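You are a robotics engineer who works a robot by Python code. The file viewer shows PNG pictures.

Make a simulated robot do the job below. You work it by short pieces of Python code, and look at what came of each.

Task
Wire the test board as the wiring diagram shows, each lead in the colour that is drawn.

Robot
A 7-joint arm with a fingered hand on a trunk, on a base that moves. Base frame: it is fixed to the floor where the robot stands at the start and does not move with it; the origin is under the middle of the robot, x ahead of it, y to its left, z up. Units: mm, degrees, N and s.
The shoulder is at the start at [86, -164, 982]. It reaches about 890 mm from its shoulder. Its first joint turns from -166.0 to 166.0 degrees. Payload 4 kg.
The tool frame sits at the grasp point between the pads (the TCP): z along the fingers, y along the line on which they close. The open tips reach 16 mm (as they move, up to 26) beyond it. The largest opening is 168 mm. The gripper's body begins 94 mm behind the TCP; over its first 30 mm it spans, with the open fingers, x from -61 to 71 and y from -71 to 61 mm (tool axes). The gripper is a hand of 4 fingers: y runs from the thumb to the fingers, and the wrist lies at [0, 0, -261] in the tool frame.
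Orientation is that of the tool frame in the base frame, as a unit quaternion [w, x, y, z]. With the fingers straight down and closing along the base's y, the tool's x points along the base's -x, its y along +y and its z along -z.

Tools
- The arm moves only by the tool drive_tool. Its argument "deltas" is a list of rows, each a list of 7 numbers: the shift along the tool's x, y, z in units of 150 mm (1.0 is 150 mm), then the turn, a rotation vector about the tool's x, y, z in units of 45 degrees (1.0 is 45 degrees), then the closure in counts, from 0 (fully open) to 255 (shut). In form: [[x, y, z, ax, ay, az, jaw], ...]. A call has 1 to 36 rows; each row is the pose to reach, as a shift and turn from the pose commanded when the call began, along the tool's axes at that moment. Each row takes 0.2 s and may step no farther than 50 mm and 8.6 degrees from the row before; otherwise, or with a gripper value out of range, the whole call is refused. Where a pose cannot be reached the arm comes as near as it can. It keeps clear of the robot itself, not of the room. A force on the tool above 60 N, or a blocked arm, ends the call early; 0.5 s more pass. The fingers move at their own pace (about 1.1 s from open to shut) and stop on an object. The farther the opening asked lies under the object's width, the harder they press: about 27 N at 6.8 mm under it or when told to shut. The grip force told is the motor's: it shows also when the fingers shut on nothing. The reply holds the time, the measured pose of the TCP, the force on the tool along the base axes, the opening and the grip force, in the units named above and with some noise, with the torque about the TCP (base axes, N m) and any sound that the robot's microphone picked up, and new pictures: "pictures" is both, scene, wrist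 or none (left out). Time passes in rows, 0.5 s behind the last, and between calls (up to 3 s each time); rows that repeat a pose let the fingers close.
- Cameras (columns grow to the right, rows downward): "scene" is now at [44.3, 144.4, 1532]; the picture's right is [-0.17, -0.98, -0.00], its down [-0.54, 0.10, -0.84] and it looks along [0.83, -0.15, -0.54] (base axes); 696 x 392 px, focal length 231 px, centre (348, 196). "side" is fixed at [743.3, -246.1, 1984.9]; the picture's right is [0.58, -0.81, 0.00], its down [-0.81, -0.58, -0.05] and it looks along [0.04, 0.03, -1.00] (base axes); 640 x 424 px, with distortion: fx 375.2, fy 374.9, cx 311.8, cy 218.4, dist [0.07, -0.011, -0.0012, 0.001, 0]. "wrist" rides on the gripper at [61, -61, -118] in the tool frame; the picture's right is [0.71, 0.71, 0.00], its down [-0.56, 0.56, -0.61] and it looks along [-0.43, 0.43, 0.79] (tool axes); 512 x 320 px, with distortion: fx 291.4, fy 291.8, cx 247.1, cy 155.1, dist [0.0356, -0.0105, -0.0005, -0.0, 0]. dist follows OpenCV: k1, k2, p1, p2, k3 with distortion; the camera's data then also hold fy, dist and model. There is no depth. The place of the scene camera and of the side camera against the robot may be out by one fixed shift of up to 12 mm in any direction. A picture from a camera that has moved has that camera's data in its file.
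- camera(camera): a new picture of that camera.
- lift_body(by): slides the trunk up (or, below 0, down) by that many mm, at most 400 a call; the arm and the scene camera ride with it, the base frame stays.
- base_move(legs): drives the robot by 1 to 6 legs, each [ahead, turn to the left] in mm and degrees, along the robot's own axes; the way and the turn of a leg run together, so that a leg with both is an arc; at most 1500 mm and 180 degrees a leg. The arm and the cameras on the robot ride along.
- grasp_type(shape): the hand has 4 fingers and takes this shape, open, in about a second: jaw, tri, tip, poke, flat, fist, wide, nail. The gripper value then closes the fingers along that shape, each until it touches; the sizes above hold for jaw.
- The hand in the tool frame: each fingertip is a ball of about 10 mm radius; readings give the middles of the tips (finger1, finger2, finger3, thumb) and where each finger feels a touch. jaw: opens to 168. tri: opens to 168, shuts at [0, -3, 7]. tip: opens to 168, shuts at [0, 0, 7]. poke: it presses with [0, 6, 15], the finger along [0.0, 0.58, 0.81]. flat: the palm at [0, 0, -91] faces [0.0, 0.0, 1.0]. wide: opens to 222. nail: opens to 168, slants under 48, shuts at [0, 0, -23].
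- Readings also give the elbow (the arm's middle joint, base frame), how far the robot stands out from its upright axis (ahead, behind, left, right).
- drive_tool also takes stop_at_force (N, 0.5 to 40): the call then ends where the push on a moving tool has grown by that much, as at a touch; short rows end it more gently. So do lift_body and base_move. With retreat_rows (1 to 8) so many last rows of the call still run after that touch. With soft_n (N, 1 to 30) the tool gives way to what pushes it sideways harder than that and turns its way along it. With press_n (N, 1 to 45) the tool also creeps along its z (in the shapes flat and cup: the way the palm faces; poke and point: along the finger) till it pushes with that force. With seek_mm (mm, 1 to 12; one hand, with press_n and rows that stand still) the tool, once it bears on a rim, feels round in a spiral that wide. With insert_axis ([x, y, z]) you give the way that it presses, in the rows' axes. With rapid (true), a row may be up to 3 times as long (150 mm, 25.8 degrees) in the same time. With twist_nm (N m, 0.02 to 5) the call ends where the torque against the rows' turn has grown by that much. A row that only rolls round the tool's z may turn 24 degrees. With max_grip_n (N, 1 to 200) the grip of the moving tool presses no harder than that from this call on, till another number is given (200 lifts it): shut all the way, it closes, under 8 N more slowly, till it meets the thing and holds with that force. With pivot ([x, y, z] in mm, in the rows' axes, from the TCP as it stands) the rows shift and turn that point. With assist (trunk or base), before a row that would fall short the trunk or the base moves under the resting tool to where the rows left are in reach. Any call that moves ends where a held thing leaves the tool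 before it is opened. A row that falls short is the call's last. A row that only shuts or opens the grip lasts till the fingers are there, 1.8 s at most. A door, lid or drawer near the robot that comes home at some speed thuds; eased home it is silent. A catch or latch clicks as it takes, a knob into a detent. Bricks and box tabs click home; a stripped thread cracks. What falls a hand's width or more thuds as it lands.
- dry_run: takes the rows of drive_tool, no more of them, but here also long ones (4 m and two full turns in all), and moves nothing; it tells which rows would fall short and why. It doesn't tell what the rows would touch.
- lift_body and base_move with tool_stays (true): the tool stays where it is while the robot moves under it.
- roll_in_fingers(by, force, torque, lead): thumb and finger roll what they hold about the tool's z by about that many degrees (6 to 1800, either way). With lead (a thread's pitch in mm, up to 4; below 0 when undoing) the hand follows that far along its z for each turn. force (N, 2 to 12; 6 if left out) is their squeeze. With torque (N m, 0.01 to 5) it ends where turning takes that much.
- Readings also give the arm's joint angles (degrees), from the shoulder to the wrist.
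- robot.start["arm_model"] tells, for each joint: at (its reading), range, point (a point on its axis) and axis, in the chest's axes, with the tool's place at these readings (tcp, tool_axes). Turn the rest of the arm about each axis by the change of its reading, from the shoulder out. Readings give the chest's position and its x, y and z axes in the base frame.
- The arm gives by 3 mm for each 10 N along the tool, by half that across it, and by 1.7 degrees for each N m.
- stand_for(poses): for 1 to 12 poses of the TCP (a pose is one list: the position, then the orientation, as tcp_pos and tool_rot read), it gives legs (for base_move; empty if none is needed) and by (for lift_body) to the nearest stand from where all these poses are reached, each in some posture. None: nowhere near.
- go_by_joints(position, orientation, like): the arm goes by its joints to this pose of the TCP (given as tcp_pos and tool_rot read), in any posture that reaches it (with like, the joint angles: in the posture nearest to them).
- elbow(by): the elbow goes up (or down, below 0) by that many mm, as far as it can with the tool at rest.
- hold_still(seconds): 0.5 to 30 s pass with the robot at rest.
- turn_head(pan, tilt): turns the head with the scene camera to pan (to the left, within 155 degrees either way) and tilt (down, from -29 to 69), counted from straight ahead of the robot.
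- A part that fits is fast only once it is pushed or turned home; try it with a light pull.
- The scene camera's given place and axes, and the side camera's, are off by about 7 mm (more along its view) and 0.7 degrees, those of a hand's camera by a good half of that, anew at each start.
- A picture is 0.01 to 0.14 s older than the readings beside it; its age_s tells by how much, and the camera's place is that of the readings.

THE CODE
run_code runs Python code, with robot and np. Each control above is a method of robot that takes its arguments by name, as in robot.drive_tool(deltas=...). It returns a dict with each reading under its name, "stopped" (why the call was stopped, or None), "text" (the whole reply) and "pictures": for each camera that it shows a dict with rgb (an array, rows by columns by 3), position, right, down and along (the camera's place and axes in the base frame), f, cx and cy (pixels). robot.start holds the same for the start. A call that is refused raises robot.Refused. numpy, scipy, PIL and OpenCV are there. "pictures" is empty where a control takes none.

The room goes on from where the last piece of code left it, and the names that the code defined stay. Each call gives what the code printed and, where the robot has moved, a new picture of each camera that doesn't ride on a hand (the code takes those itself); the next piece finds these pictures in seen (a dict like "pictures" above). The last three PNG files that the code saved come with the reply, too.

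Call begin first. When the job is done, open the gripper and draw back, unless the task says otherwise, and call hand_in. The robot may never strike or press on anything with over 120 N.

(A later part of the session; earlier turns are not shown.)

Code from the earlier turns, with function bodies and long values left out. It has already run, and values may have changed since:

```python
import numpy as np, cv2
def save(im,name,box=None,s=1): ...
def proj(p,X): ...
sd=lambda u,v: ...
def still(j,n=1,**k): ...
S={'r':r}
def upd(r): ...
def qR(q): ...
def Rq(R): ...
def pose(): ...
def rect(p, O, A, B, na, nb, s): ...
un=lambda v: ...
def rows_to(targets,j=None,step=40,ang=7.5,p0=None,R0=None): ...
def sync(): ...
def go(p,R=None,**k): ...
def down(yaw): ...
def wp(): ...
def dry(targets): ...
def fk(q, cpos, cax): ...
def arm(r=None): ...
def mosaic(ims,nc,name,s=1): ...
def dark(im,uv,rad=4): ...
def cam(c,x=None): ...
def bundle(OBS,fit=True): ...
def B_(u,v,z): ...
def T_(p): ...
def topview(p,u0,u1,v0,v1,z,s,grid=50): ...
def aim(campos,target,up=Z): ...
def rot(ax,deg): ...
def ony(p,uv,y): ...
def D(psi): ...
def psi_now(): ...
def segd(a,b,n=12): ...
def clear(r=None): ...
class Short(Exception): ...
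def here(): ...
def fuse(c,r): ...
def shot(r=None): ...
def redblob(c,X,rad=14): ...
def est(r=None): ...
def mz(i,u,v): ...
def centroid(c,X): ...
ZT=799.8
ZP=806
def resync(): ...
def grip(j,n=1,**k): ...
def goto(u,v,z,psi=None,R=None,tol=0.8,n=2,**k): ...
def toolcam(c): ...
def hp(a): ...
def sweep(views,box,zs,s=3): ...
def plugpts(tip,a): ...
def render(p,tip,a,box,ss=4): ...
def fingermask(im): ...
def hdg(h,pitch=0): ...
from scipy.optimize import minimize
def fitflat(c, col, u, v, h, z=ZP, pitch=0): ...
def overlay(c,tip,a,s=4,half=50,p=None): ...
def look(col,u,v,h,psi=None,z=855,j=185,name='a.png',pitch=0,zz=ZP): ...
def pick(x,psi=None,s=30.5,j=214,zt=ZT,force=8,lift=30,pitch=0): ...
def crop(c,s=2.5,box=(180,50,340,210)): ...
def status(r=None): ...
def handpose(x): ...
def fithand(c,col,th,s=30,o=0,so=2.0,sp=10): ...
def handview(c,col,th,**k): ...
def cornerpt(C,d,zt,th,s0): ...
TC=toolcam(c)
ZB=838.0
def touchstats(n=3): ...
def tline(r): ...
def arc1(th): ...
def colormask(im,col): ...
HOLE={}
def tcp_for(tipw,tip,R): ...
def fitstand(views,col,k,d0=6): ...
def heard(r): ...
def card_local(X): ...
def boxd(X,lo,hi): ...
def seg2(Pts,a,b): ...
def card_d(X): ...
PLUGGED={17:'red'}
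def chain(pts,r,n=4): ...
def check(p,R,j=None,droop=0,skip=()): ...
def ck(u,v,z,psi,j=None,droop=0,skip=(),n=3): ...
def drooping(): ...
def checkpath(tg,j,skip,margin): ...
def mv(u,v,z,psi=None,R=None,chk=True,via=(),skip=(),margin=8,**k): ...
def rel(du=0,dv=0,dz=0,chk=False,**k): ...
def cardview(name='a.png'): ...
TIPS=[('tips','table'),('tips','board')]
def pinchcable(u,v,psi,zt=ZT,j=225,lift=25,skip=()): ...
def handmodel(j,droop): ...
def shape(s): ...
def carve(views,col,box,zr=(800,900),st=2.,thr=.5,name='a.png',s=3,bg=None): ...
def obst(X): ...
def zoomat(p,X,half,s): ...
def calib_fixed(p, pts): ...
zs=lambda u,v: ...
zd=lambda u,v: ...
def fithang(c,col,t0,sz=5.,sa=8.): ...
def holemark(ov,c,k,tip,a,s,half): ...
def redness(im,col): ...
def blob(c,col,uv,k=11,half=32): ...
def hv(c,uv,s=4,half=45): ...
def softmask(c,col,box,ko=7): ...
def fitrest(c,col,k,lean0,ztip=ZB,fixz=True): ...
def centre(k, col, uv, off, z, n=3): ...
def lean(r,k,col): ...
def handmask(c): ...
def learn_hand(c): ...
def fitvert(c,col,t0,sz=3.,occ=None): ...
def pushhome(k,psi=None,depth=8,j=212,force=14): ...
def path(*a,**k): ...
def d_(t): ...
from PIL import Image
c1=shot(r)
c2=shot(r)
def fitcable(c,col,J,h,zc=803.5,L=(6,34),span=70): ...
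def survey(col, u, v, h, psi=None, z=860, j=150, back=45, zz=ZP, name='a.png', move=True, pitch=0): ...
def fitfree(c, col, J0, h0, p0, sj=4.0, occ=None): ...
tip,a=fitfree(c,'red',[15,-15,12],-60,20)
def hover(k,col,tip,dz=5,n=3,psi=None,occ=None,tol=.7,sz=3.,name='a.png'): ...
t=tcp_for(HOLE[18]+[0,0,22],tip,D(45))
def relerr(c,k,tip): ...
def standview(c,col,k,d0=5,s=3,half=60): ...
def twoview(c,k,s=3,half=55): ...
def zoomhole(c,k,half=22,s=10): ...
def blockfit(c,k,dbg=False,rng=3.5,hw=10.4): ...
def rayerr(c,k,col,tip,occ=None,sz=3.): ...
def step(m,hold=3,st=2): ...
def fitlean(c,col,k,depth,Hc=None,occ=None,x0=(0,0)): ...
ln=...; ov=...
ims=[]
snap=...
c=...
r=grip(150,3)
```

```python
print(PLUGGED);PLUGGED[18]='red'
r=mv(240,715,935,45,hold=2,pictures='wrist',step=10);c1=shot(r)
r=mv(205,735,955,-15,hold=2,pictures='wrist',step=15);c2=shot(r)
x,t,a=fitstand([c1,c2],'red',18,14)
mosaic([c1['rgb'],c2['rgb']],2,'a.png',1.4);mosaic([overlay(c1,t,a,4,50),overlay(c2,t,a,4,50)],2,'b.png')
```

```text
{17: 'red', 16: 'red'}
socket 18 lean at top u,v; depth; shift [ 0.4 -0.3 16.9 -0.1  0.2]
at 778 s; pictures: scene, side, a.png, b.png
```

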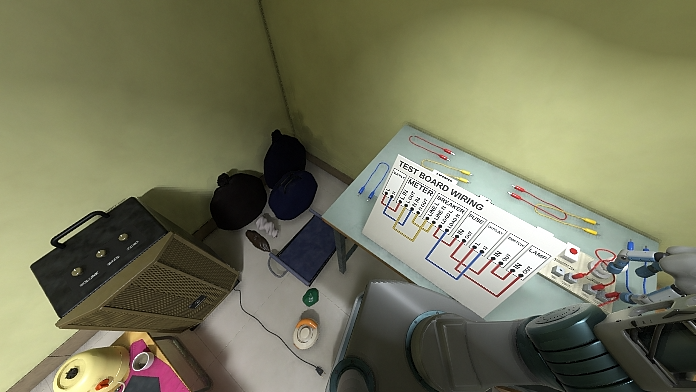

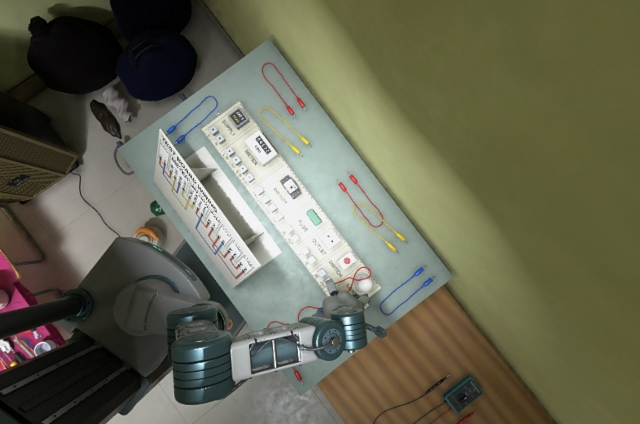

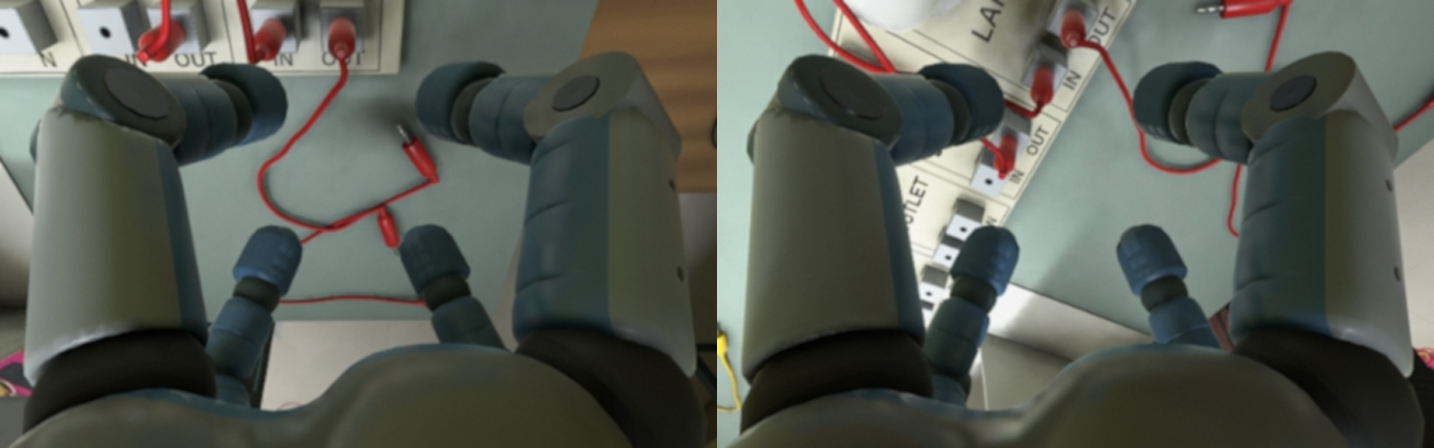

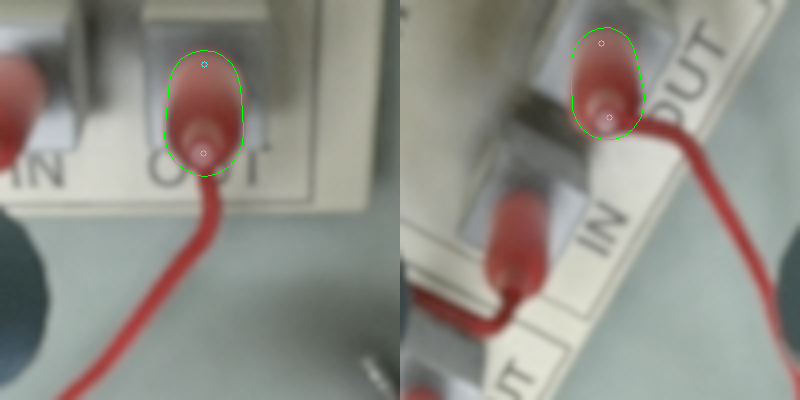

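```python
r=mv(215,690,1000,45,j=0,step=25,hold=2,pictures='wrist');c1=shot(r)
r=mv(230,670,1000,90,hold=2,pictures='wrist');c2=shot(r)
mosaic([topview(c1,110,380,460,740,803,2.6,50),topview(c2,110,380,460,740,803,2.6,50)],2,'a.png')
```

```text
at 782 s; pictures: scene, side, a.png
```

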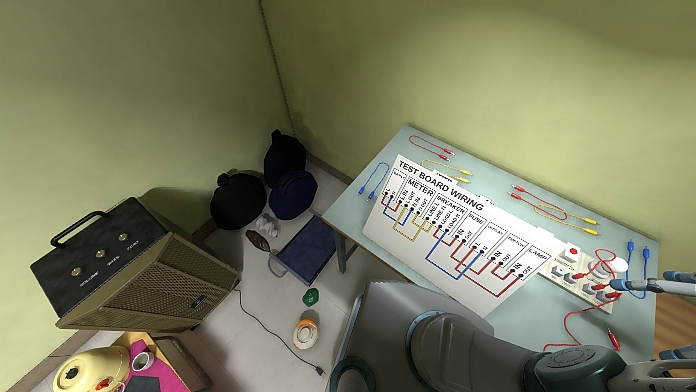

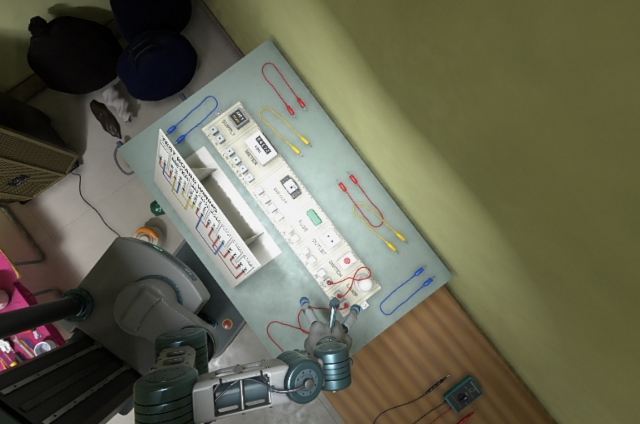

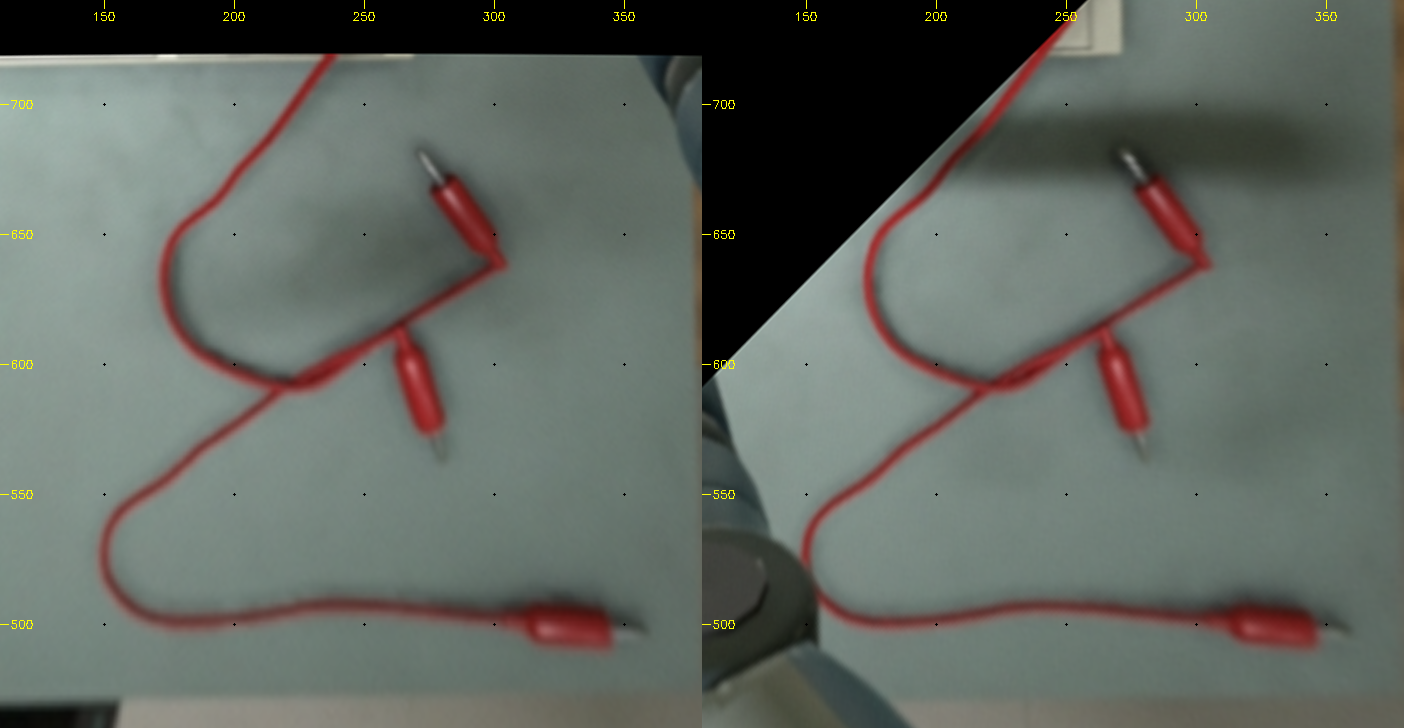

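```python
def pick4(x,psi,s=32,j=205,zt=ZT,force=8,lift=20,skip=()):
    a=T_(hdg(x[2]));g=np.array([x[0],x[1],0])-(s-30)*a
    goto(g[0],g[1],zt+34,psi,j=j,step=12,hold=1,skip=TIPS+list(skip))
    r=mv(g[0],g[1],zt+15,chk=False,step=3,stop_at_force=2.5);z=est()[2]
    if z>zt+21.5: print('touched early',z);status();raise Short('early')
    r=grip(255,6,max_grip_n=force);status()
    rel(dz=6,step=3);r=rel(dz=lift-6,step=6,pictures='wrist',hold=1);status()
    if r['finger_gap']<3: raise Short('missed')
    return shot(r)
def putdown(zt=ZT,j=200,up=30):
    h=here();r=mv(h[0],h[1],zt+24,chk=False,step=6)
    r=mv(h[0],h[1],zt+14,chk=False,step=3,stop_at_force=2)
    grip(j,3,max_grip_n=200);r=rel(dz=up,step=8,hold=1);resync()
mv(262,610,900,60,j=170,step=25)
X,J,hc=survey('red',272,590,-75,psi=60,back=-8,z=860,j=170)
c=pick4(X,X[2]+135,s=31,lift=18)
save(c['rgb'],'b.png',s=2)
```

```text
plug [270.7 590.7 -72.2] q 0.95 joint [261.9 618.3 806. ] cable heading -142.1895957177812 through [263.7 615.9] q 0.24
at [270.8 590.8 823.9] gap 8.7 grip 5.2 F [-1.3 -0.8  4.3] tips [[19, 0, 6], [-1, 16, 8], [-11, 0, 8], [0, -11, 5]] touch [[16.4, -3.5, 13.9], [-3.1, 11.8, 11.6], [-7.2, 1.9, 12.7], None] 
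at [270.8 589.9 838.3] gap 8.6 grip 7.1 F [-0.5 -0.3 -0.3] tips [[16, 0, 5], [0, 12, 4], [-7, 0, 8], [0, -12, 6]] touch [[15.9, -6.0, 16.1], None, None, None]
at 793 s; pictures: scene, side, a.png, b.png
```

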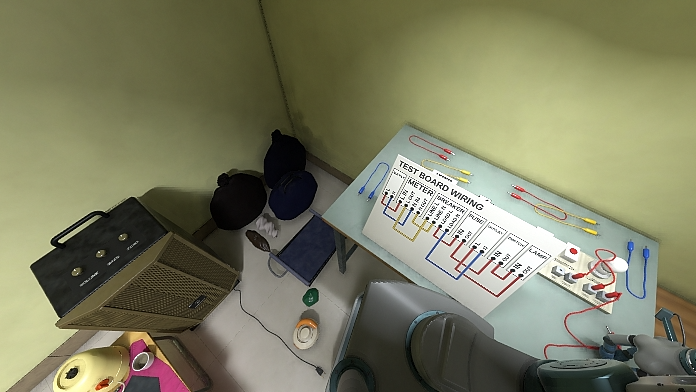

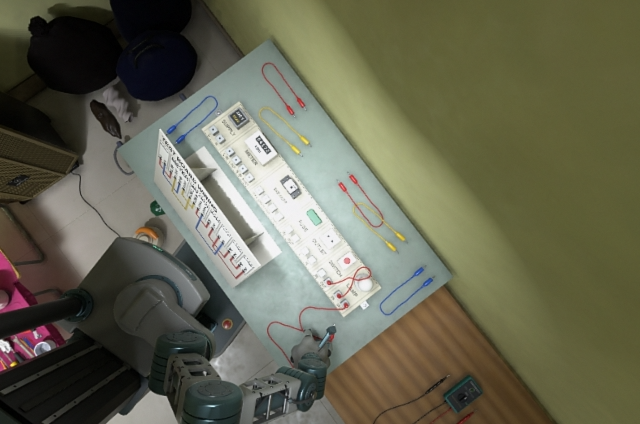

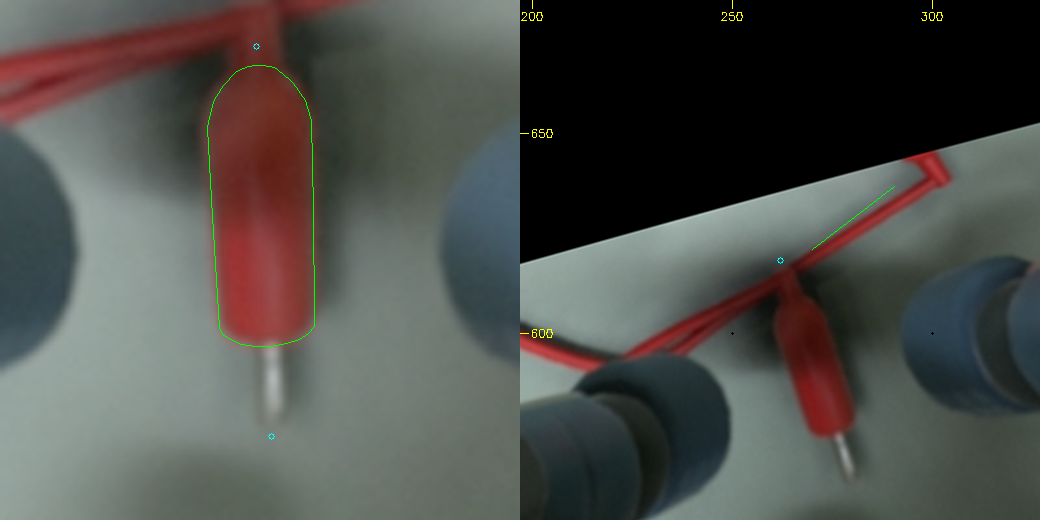

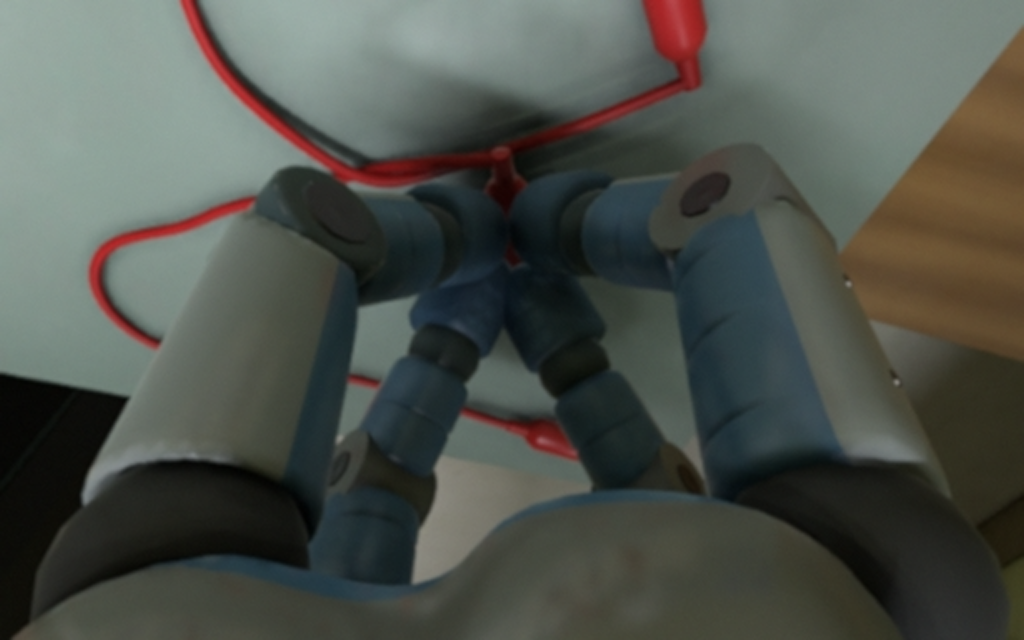

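```python
ims=[crop(c,3,(150,20,350,220))]
c=step([0,-15,0],2,4);status();ims.append(crop(c,3,(150,20,350,220)));mosaic(ims,2,'a.png')
```

```text
at [270.5 576.  838. ] gap 8.2 grip 7.6 F [0.4 0.1 0. ] tips [[16, 0, 5], [0, 11, 4], [-7, 0, 8], [0, -12, 6]] touch [[16.1, -5.9, 16.1], None, None, None]
at 794 s; pictures: scene, side, a.png
```

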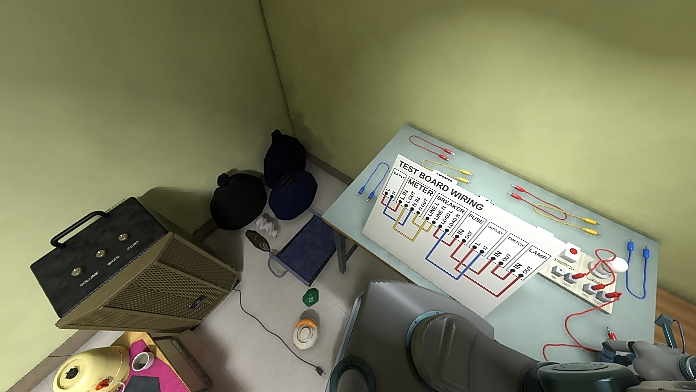

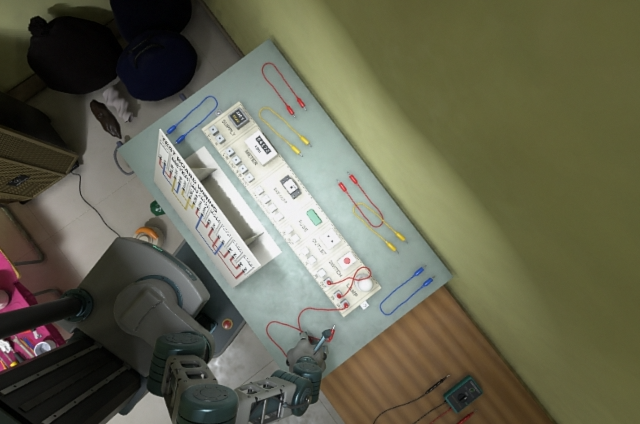

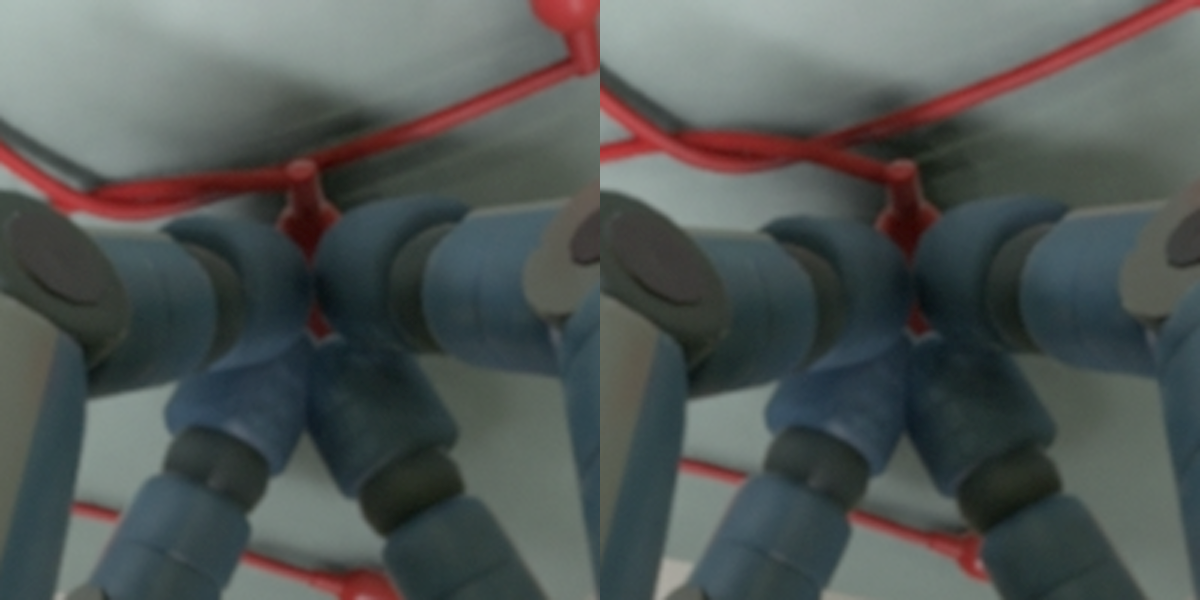

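```python
r=rel(0,12,14,step=5);r=mv(258,622,852,120,step=8,ang=5,hold=1,pictures='wrist');c=shot(r);status();ims=[c['rgb']]
r=mv(238,655,850,200,step=8,ang=5,hold=1,pictures='wrist');c=shot(r);status();ims.append(c['rgb'])
mosaic(ims,2,'a.png',1.4)
```

```text
at [260.3 622.2 851. ] gap 8.2 grip 7.9 F [-0.3  0.2  0.6] tips [[16, 0, 5], [0, 11, 4], [-7, 0, 8], [0, -12, 6]] touch [[16.0, -5.7, 15.6], None, None, None] 
at [239.6 654.1 849.6] gap 8.2 grip 7.7 F [ 0.1 -0.7 -0.2] tips [[16, 0, 5], [0, 11, 4], [-7, 0, 8], [0, -12, 6]] touch [[16.0, -5.9, 16.3], None, None, None]
at 802 s; pictures: scene, side, a.png
```

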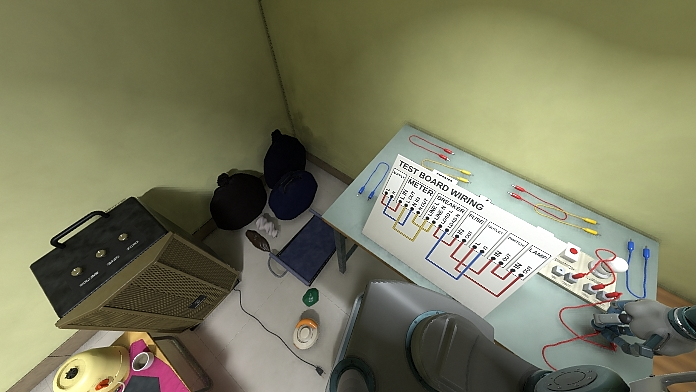

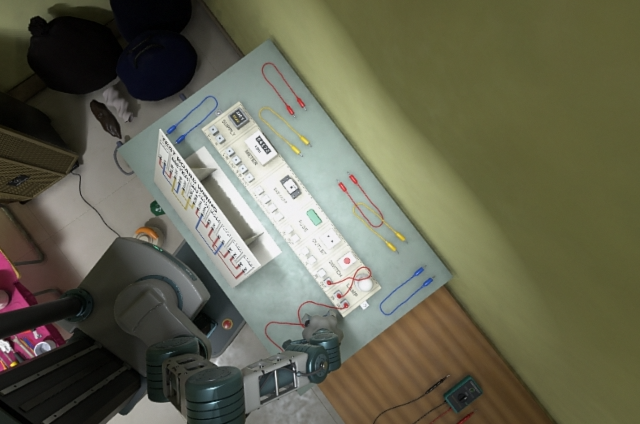

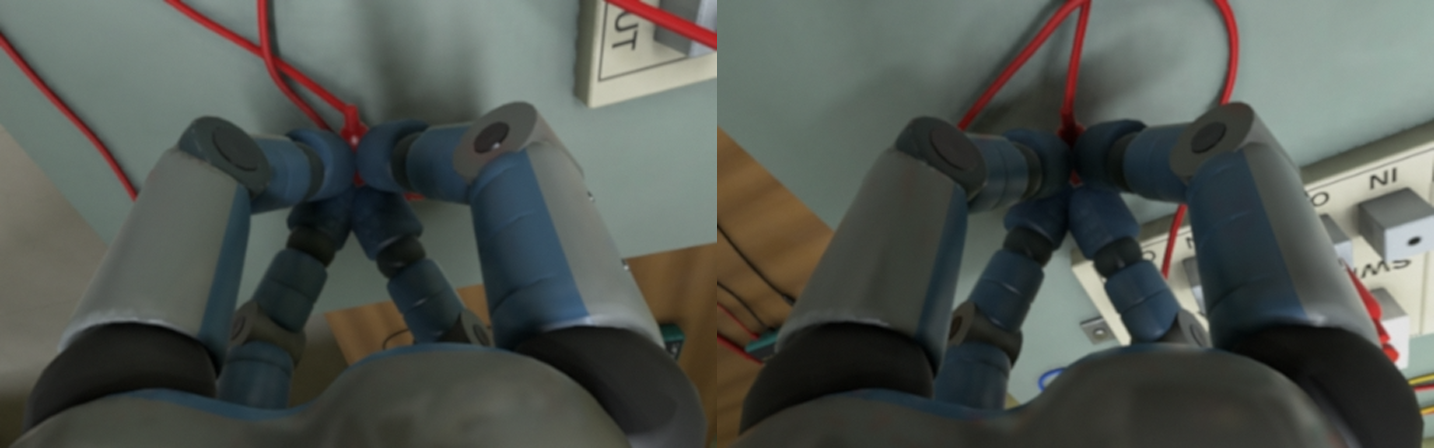

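```python
putdown(j=205,up=45)
r=mv(270,630,900,100,step=20,j=170)
def survey(col,u,v,h,hc=None,z=865,j=160,zz=ZP,name='a.png',move=True,pitch=0,psi=None,span=60,fwd=0):
    # u,v: rough body middle; h: heading of the pin; hc: heading of the cable toward the plug
    hc=h if hc is None else hc
    if psi is None:
        psi=(hc-45+20)%360-20
    if move:
        m=np.array([u,v,0])-15*T_(hdg(h))+(fwd+8)*T_(hdg(psi+45));r=mv(m[0],m[1],z,psi,j=j,hold=2,step=25,pictures='wrist');c=shot(r)
    else: c=shot()
    S['c']=c
    x,q=fitflat(c,col,u,v,h,zz,pitch);a=T_(hdg(x[2],pitch));J=np.array([x[0],x[1],zz])-27*a
    s,hc,J2=fitcable(c,col,J,hc,zc=J[2]-2.5,span=span)
    print('plug',x,'q',round(q,2),'joint',J,'cable heading',round(hc),'through',J2,'q',round(s,2))
    u0,v1=J[0]-65,J[1]+65;tv=topview(c,u0,u0+130,v1-130,v1,J[2]-1.5,4,25);tf=lambda p:(int((p[0]-u0)*4),int((v1-p[1])*4))
    ac=T_(hdg(hc))[:2];cv2.circle(tv,tf(J),3,(0,255,255),1);cv2.line(tv,tf(J2-8*ac),tf(J2-34*ac),(0,255,0),1)
    Image.fromarray(np.hstack([overlay(c,B_(x[0],x[1],zz)+30*B_(*a),B_(*a),5.2),tv])).save(name)
    return x,J2,hc
X,J,hc=survey('red',289,659,125,33)
```

```text
plug [283.9 657.6 111. ] q 0.95 joint [293.6 632.4 806. ] cable heading 17 through [293.3 633.3] q 0.92
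at 814 s; pictures: scene, side, a.png
```

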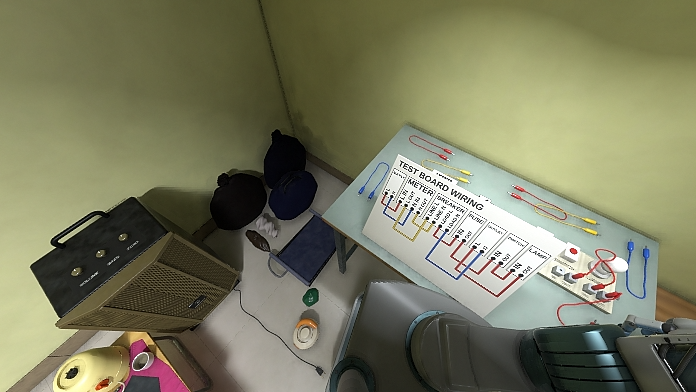

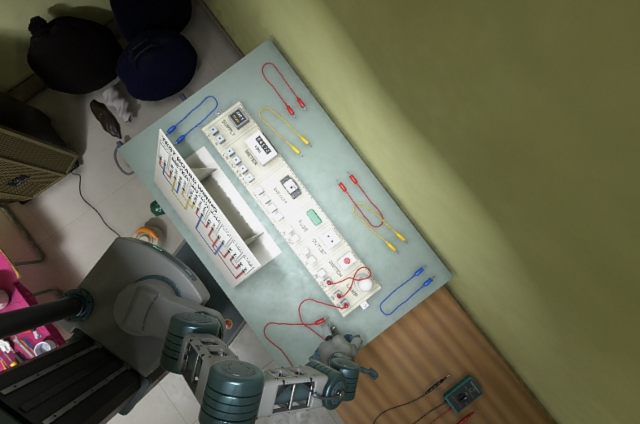

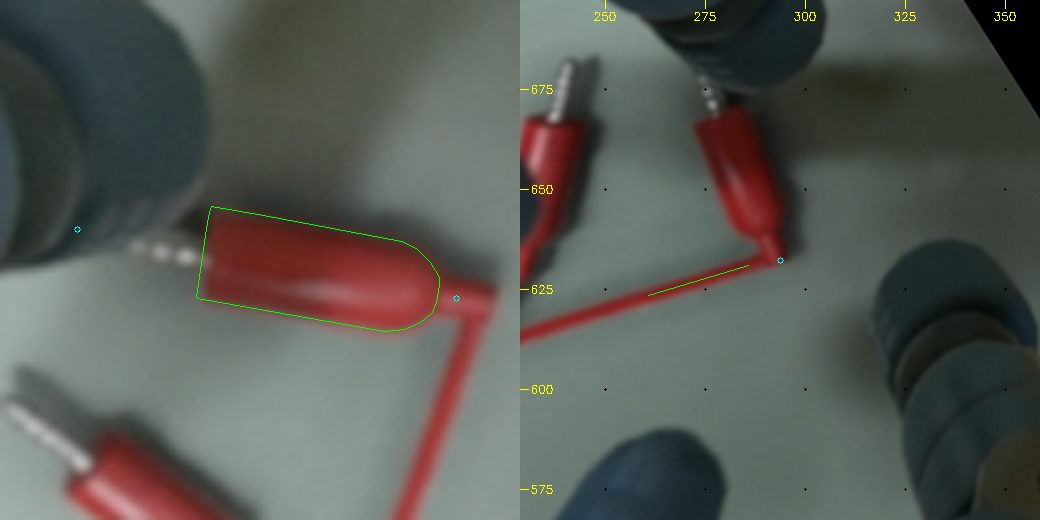

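```python
import io,contextlib
def quiet(f,*a,**k):
    with contextlib.redirect_stdout(io.StringIO()): return f(*a,**k)
def hangq(c,col,tip):
    g=c['tR'].T@np.array([0,0,-1.]);uv=proj(TC,tip-30*g)[0].astype(int);box=(max(0,uv[0]-40),max(0,uv[1]-40),min(512,uv[0]+40),min(320,uv[1]+40))
    M=colormask(c['rgb'],col)[box[1]:box[3],box[0]:box[2]];m=render(TC,tip,g,box);ring=cv2.dilate(m,np.ones((9,9),np.uint8))-m
    return float((M*m).sum()/m.sum()),float((M*ring).sum()/ring.sum())
def hang(col,J,hc,hp=None,back=30,j=218,zt=ZT,psi=None,skip=(),top=None,early=22):
    a=T_(hdg(hc))[:2];g=np.array(J[:2])-back*a
    if psi is None: psi=(hc-45+35)%360-35
    goto(g[0],g[1],zt+30,psi,j=j,step=10,hold=1,skip=TIPS+list(skip),tol=.7)
    r=mv(g[0],g[1],zt+12,chk=False,step=3,stop_at_force=3,pictures='wrist');ims=[crop(shot(r),2,(150,0,350,200))]
    if est()[2]>zt+early: status();mosaic(ims,1,'a.png');raise Short('early')
    r=grip(255,3,max_grip_n=200,press_n=3)
    resync();r=rel(dz=25,step=6,pictures='wrist');resync();ims.append(crop(shot(r),2,(150,0,350,200)))
    f=T_(hdg(hc if hp is None else hp))*14
    c=step([f[0],f[1],(top or zt+92)-here()[2]],5,7);ims.append(crop(c,2,(150,0,350,200)))
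    tip,gv=quiet(fitvert,c,col,np.array([back*.68,-back*.68,73.]),.7);q=hangq(c,col,tip)
    print('hanging tip',tip,'offset',np.hypot(*tip[:2]).round(1),'q',np.round(q,2),'at',est(),'F',T_(S['r']['mean force']))
    ims.append(overlay(c,tip,gv,4,50,p=TC));mosaic(ims,4,'a.png',.9)
    return tip
print([l for l in S['r']['text'].split('\n') if 'joints allow' in l],psi_now())
tip=hang('red',J,hc,X[2],j=226,psi=-24)
```

```text
["joints allow a turn about the tool's z of: [30.0, -330.0]"] -12.000000000000005
hanging tip [ 15.5 -20.2  73. ] offset 25.4 q [0.9 0.1] at [259.9 639.1 891.4] F [0.  0.  0.1]
at 823 s; pictures: scene, side, a.png
```

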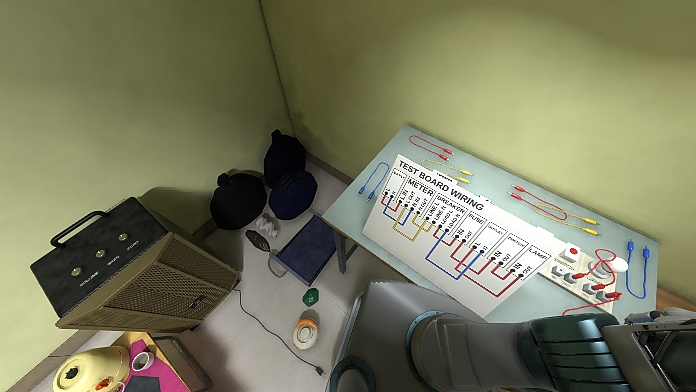

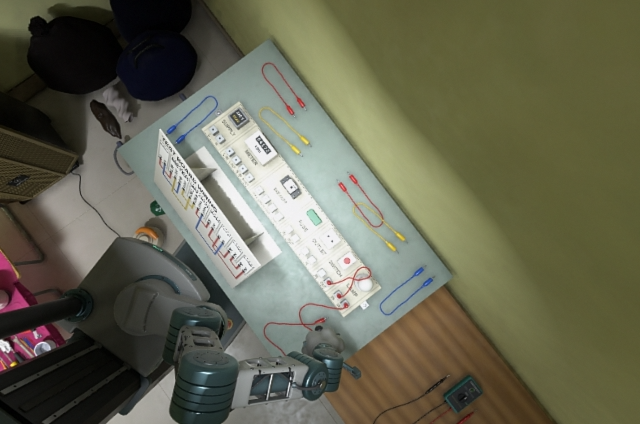

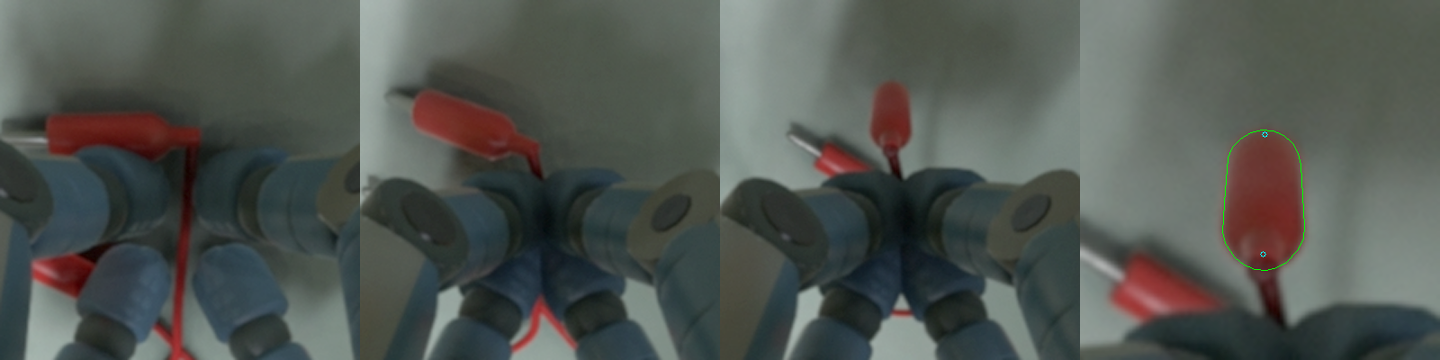

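```python
def carry(k,tip,psi,via=(),dz=20,step_=14,skip=()):
    t=tcp_for(HOLE[k]+[0,0,dz],tip,D(psi))
    for w in list(via)+[(*t,psi)]:
        r=mv(*w,step=step_,ang=6,skip=skip)
    r=rel(hold=4,pictures='wrist');return shot(r)
def enter(k,col,tip,hs=(12,8,5,2.5),deep=5.5,name='a.png',lean=5):
    c=shot();ims=[];z0=tip[2]
    def meas(c,tip):
        return rayerr(c,k,col,np.r_[tip[:2],z0],sz=.5)
    tip,e,d,hh,ov=meas(c,tip);ims.append(ov)
    for i,tgt in enumerate(hs):
        gain=1 if i==0 else .75
        c=step(np.r_[gain*e,0]+d*max(hh-tgt,1),4 if i==0 else 3,2.5);tip,e,d,hh,ov=meas(c,tip);ims.append(ov)
    for i in range(3):
        if np.hypot(*e)<.8:break
        c=step(np.r_[.6*e,0]+d*max(hh-2.5,0),3);tip,e,d,hh,ov=meas(c,tip);ims[-1]=ov
    c=step(np.r_[.5*e,0]+d*hh,1,1.5);c=step([0,0,-deep],3,1.5);t2,e,_,hh,ov=meas(c,tip);ims.append(ov)
    back=-T_(hdg(psi_now()+45))*lean
    c=step(back,3);z=cv2.resize(zoomhole(c,k),(330,330));ims.append(z);ims.append(hv(c,proj(c,B_(*(HOLE[k]+[0,0,25])))[0],3,55));S['c']=c
    mosaic(ims,4,name);print('at',est(),'F',T_(S['r']['mean force']))
    return tip
c=carry(13,tip,80,via=[(240,635,930,0),(150,650,935,50)])
tip=enter(13,'red',tip)
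```

```text
tip [ 5.1  2.  73. ] height 18.6 ray err [-24.4  21.3] block [0.4 0.8] 0.26
  tip [-26.4  33.3  72.9] height 13.6 ray err [-28.7  39.8] block [-0.   0.6] 0.19
  tip [-53.   68.6  72.9] height 8.0 ray err [-40.7  43.4] block [-2.8 -0.4] 0.05
  tip [-55.3  74.4  73.1] height 4.1 ray err [-9.2 15.5] block [3.2 2. ] 0.04
  tip [-56.1  74.7  73.1] height 2.3 ray err [-5.8  0.4] block [-0. -2.] 0.06
  tip [-58.   77.9  73. ] height 2.7 ray err [-4.1  2.5] block [-0.  -1.8] 0.07
  tip [-58.6  79.2  73. ] height 2.3 ray err [-6.9  1.7] block [-3.2 -1. ] 0.06
  tip [-64.3  89.6  73. ] height 3.2 ray err [-8.9  9.1] block [ 0.2 -1.4] 0.07
  tip [-67.   94.   73.1] height -5.2 ray err [-4.8  5.1] block [-0.4 -0.6] 0.03
at [-36.1 814.7 903.9] F [ 0.1 -0.   0.2]
at 858 s; pictures: scene, side, a.png
```

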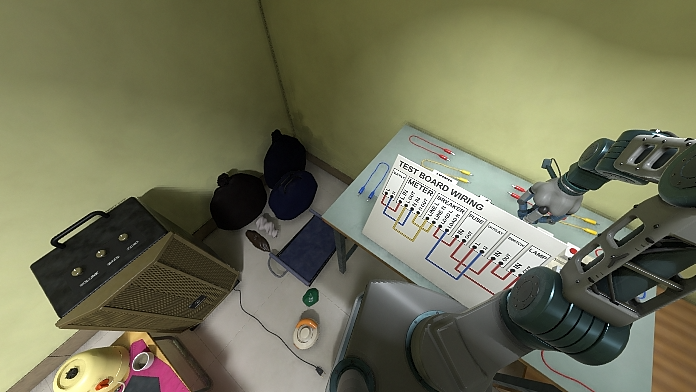

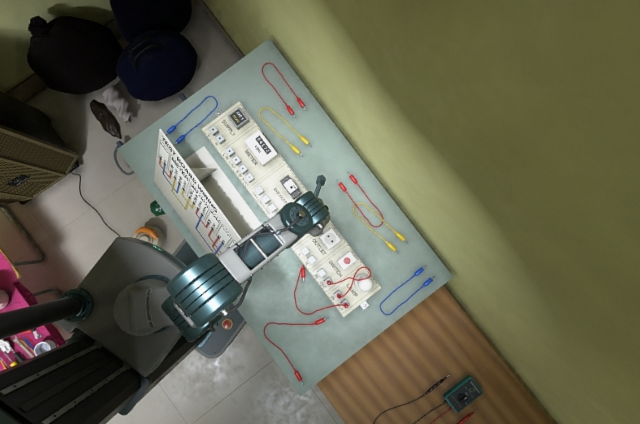

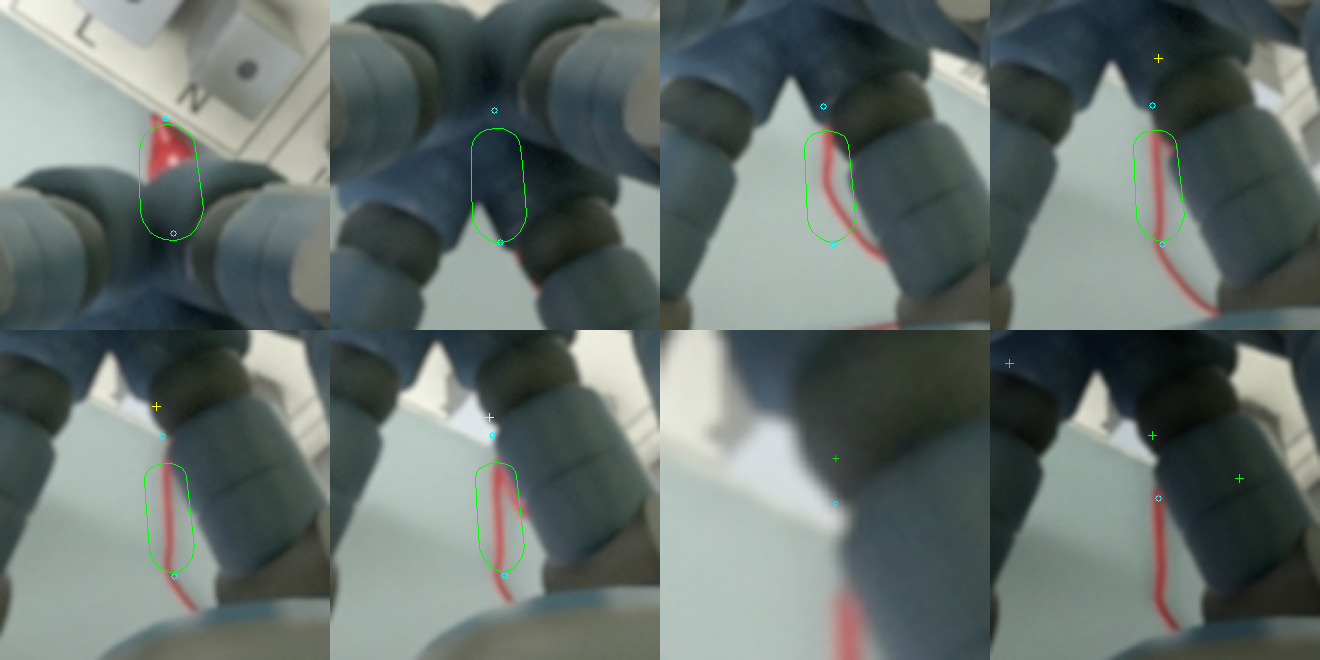

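```python
def enter(k,col,tip,hs=(12,8,5,2.5),deep=5.5,name='a.png',lean=5):
    c=shot();ims=[];z0=tip[2]
    def meas(c,tip,strict=True):
        out=rayerr(c,k,col,np.r_[tip[:2],z0],sz=.5);q=hangq(c,col,out[0])
        if strict and (q[0]<.65 or np.linalg.norm(out[0][:2]-tip[:2])>7 or np.hypot(*out[1])>16):
            mosaic(ims+[out[4]],4,name);save(c['rgb'],'b.png',s=2);raise Short('plug not where expected %s'%str(q))
        return out
    tip,e,d,hh,ov=meas(c,tip);ims.append(ov)
    for i,tgt in enumerate(hs):
        gain=1 if i==0 else .75
        c=step(np.r_[gain*e,0]+d*max(hh-tgt,1),4 if i==0 else 3,2.5);tip,e,d,hh,ov=meas(c,tip);ims.append(ov)
    for i in range(3):
        if np.hypot(*e)<.8:break
        c=step(np.r_[.6*e,0]+d*max(hh-2.5,0),3);tip,e,d,hh,ov=meas(c,tip);ims[-1]=ov
    c=step(np.r_[.5*e,0]+d*hh,1,1.5);c=step([0,0,-deep],3,1.5);t2,e,_,hh,ov=meas(c,tip,False);ims.append(ov)
    back=-T_(hdg(psi_now()+45))*lean
    c=step(back,3);z=cv2.resize(zoomhole(c,k),(330,330));ims.append(z);ims.append(hv(c,proj(c,B_(*(HOLE[k]+[0,0,25])))[0],3,55));S['c']=c
    mosaic(ims,4,name);print('at',est(),'F',T_(S['r']['mean force']))
    return tip
r=rel(dz=50,step=15);r=mv(100,720,975,60,j=60,step=25)
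r=mv(115,715,975,45,j=0,hold=2,pictures='wrist');c1=shot(r)
r=mv(100,650,900,90,hold=2,pictures='wrist',j=60);c2=shot(r)
mosaic([topview(c1,0,280,560,780,803,2.5,50),topview(c2,0,280,560,780,803,2.5,50)],2,'a.png');cardview('b.png')
```

```text
at 867 s; pictures: scene, side, a.png, b.png
```

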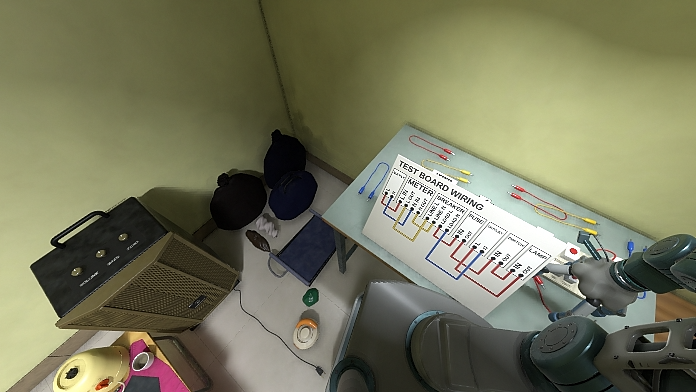

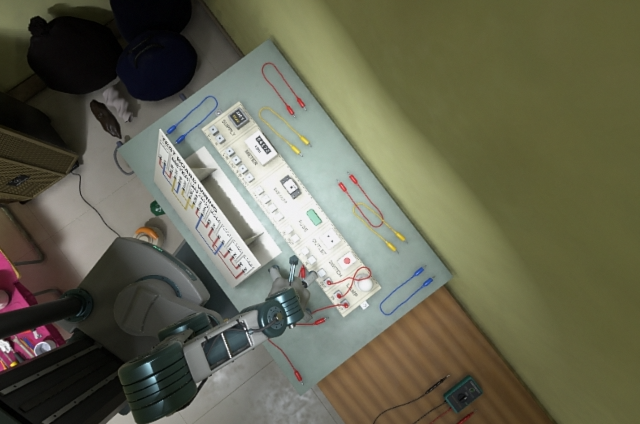

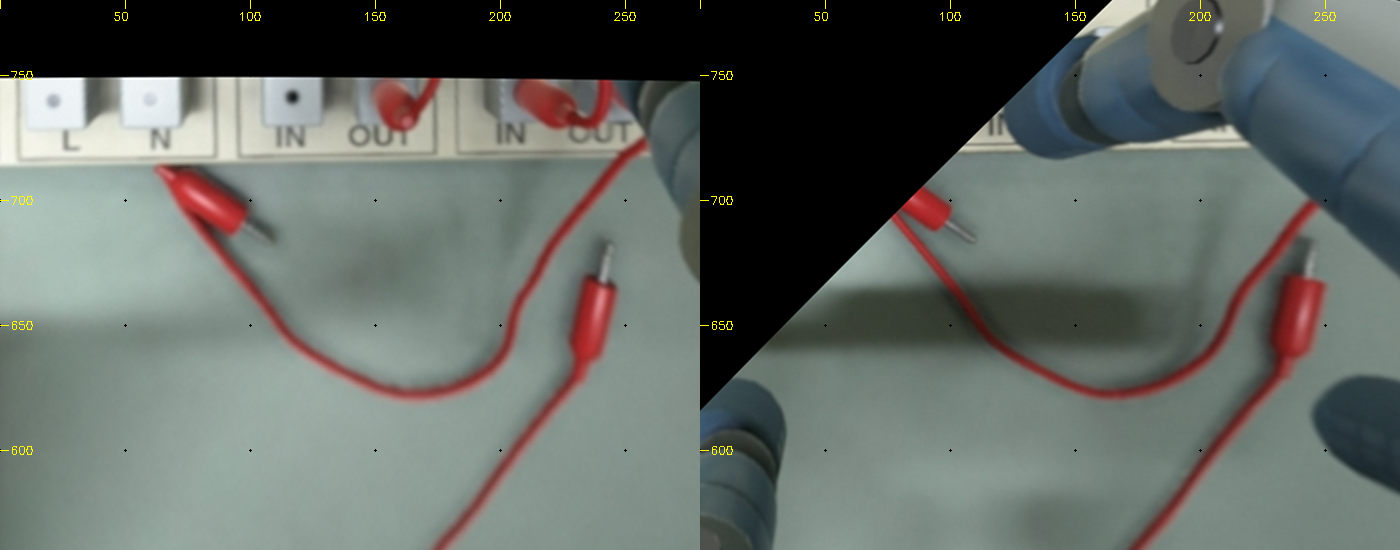

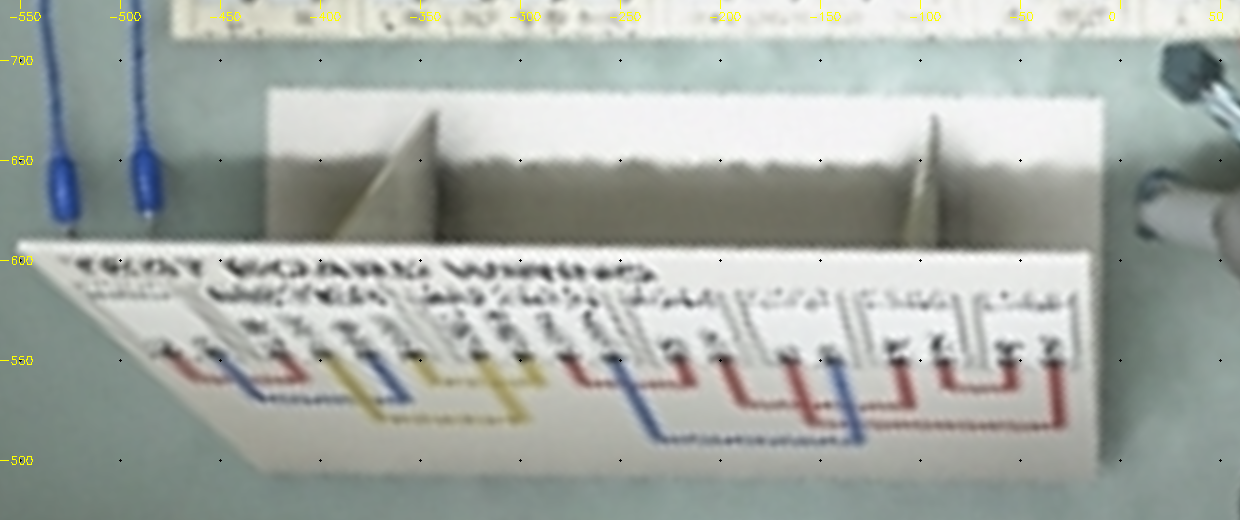

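```python
def dragcable(p,hc,moves,j=226,zt=ZT,lift=7,psi=None,skip=()):
    if psi is None: psi=(hc-45+35)%360-35
    goto(p[0],p[1],zt+30,psi,j=j,step=12,hold=1,skip=TIPS+list(skip),tol=.8)
    r=mv(p[0],p[1],zt+12,chk=False,step=3,stop_at_force=3,pictures='wrist');ims=[shot(r)['rgb']]
    if est()[2]>zt+22: status();mosaic(ims,1,'a.png');raise Short('early')
    r=grip(255,3,max_grip_n=200,press_n=3);resync();r=rel(dz=lift,step=4);resync()
    for w in moves:
        r=mv(w[0],w[1],here()[2] if w[2] is None else w[2],*w[3:],step=8,ang=4,skip=TIPS+list(skip),pictures='wrist');ims.append(shot(r)['rgb'])
    mosaic(ims,len(ims),'b.png',.9)
mv(100,660,870,82,j=226,step=20)
dragcable((100.5,660.5),126,[(122,632,None),(142,606,None)])
putdown(j=200,up=45)
r=mv(105,655,870,82,j=160,hold=2,pictures='wrist');c=shot(r)
Image.fromarray(topview(c,30,190,590,730,805,4,25)).save('a.png')
```

```text
at 882 s; pictures: scene, side, b.png, a.png
```

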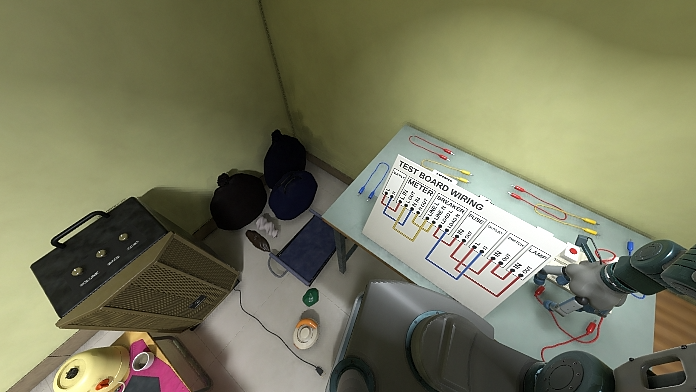

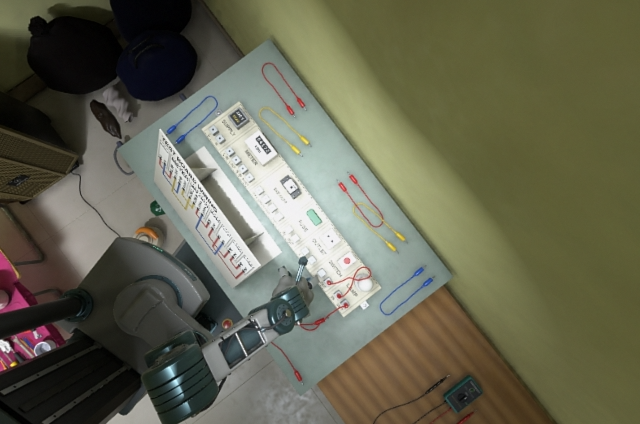

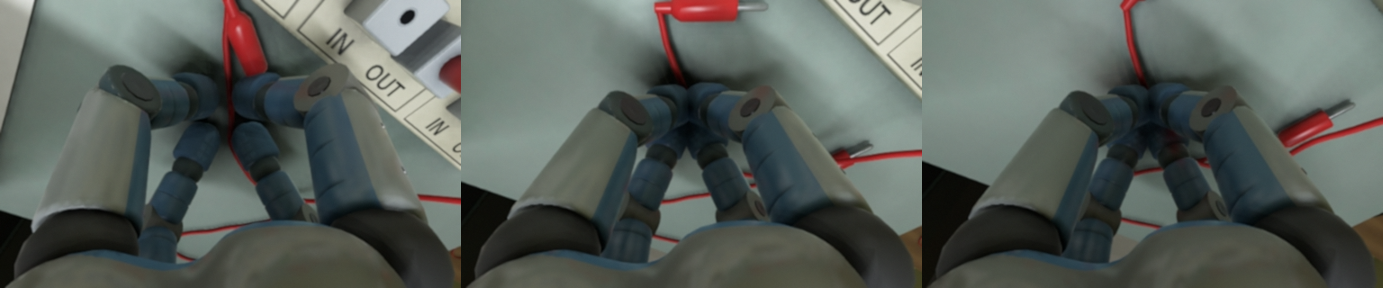

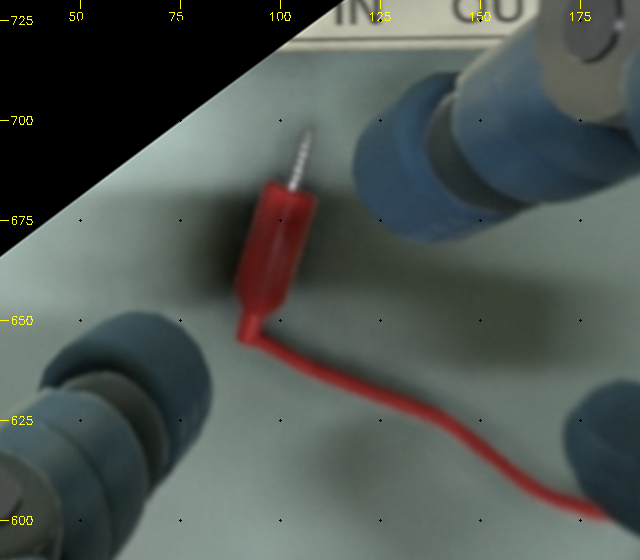

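```python
X,J,hc=survey('red',99,672,73,155,name='b.png')
tip=hang('red',J,hc,X[2],j=224)
```

```text
plug [ 99.4 671.4  73.1] q 0.96 joint [ 91.5 645.5 806. ] cable heading 155 through [ 92.  646.4] q 0.92
hanging tip [ 27.4 -13.5  73.2] offset 30.6 q [0.8 0.1] at [122.1 648.1 891.1] F [ 0.   0.  -0.1]
at 894 s; pictures: scene, side, b.png, a.png
```

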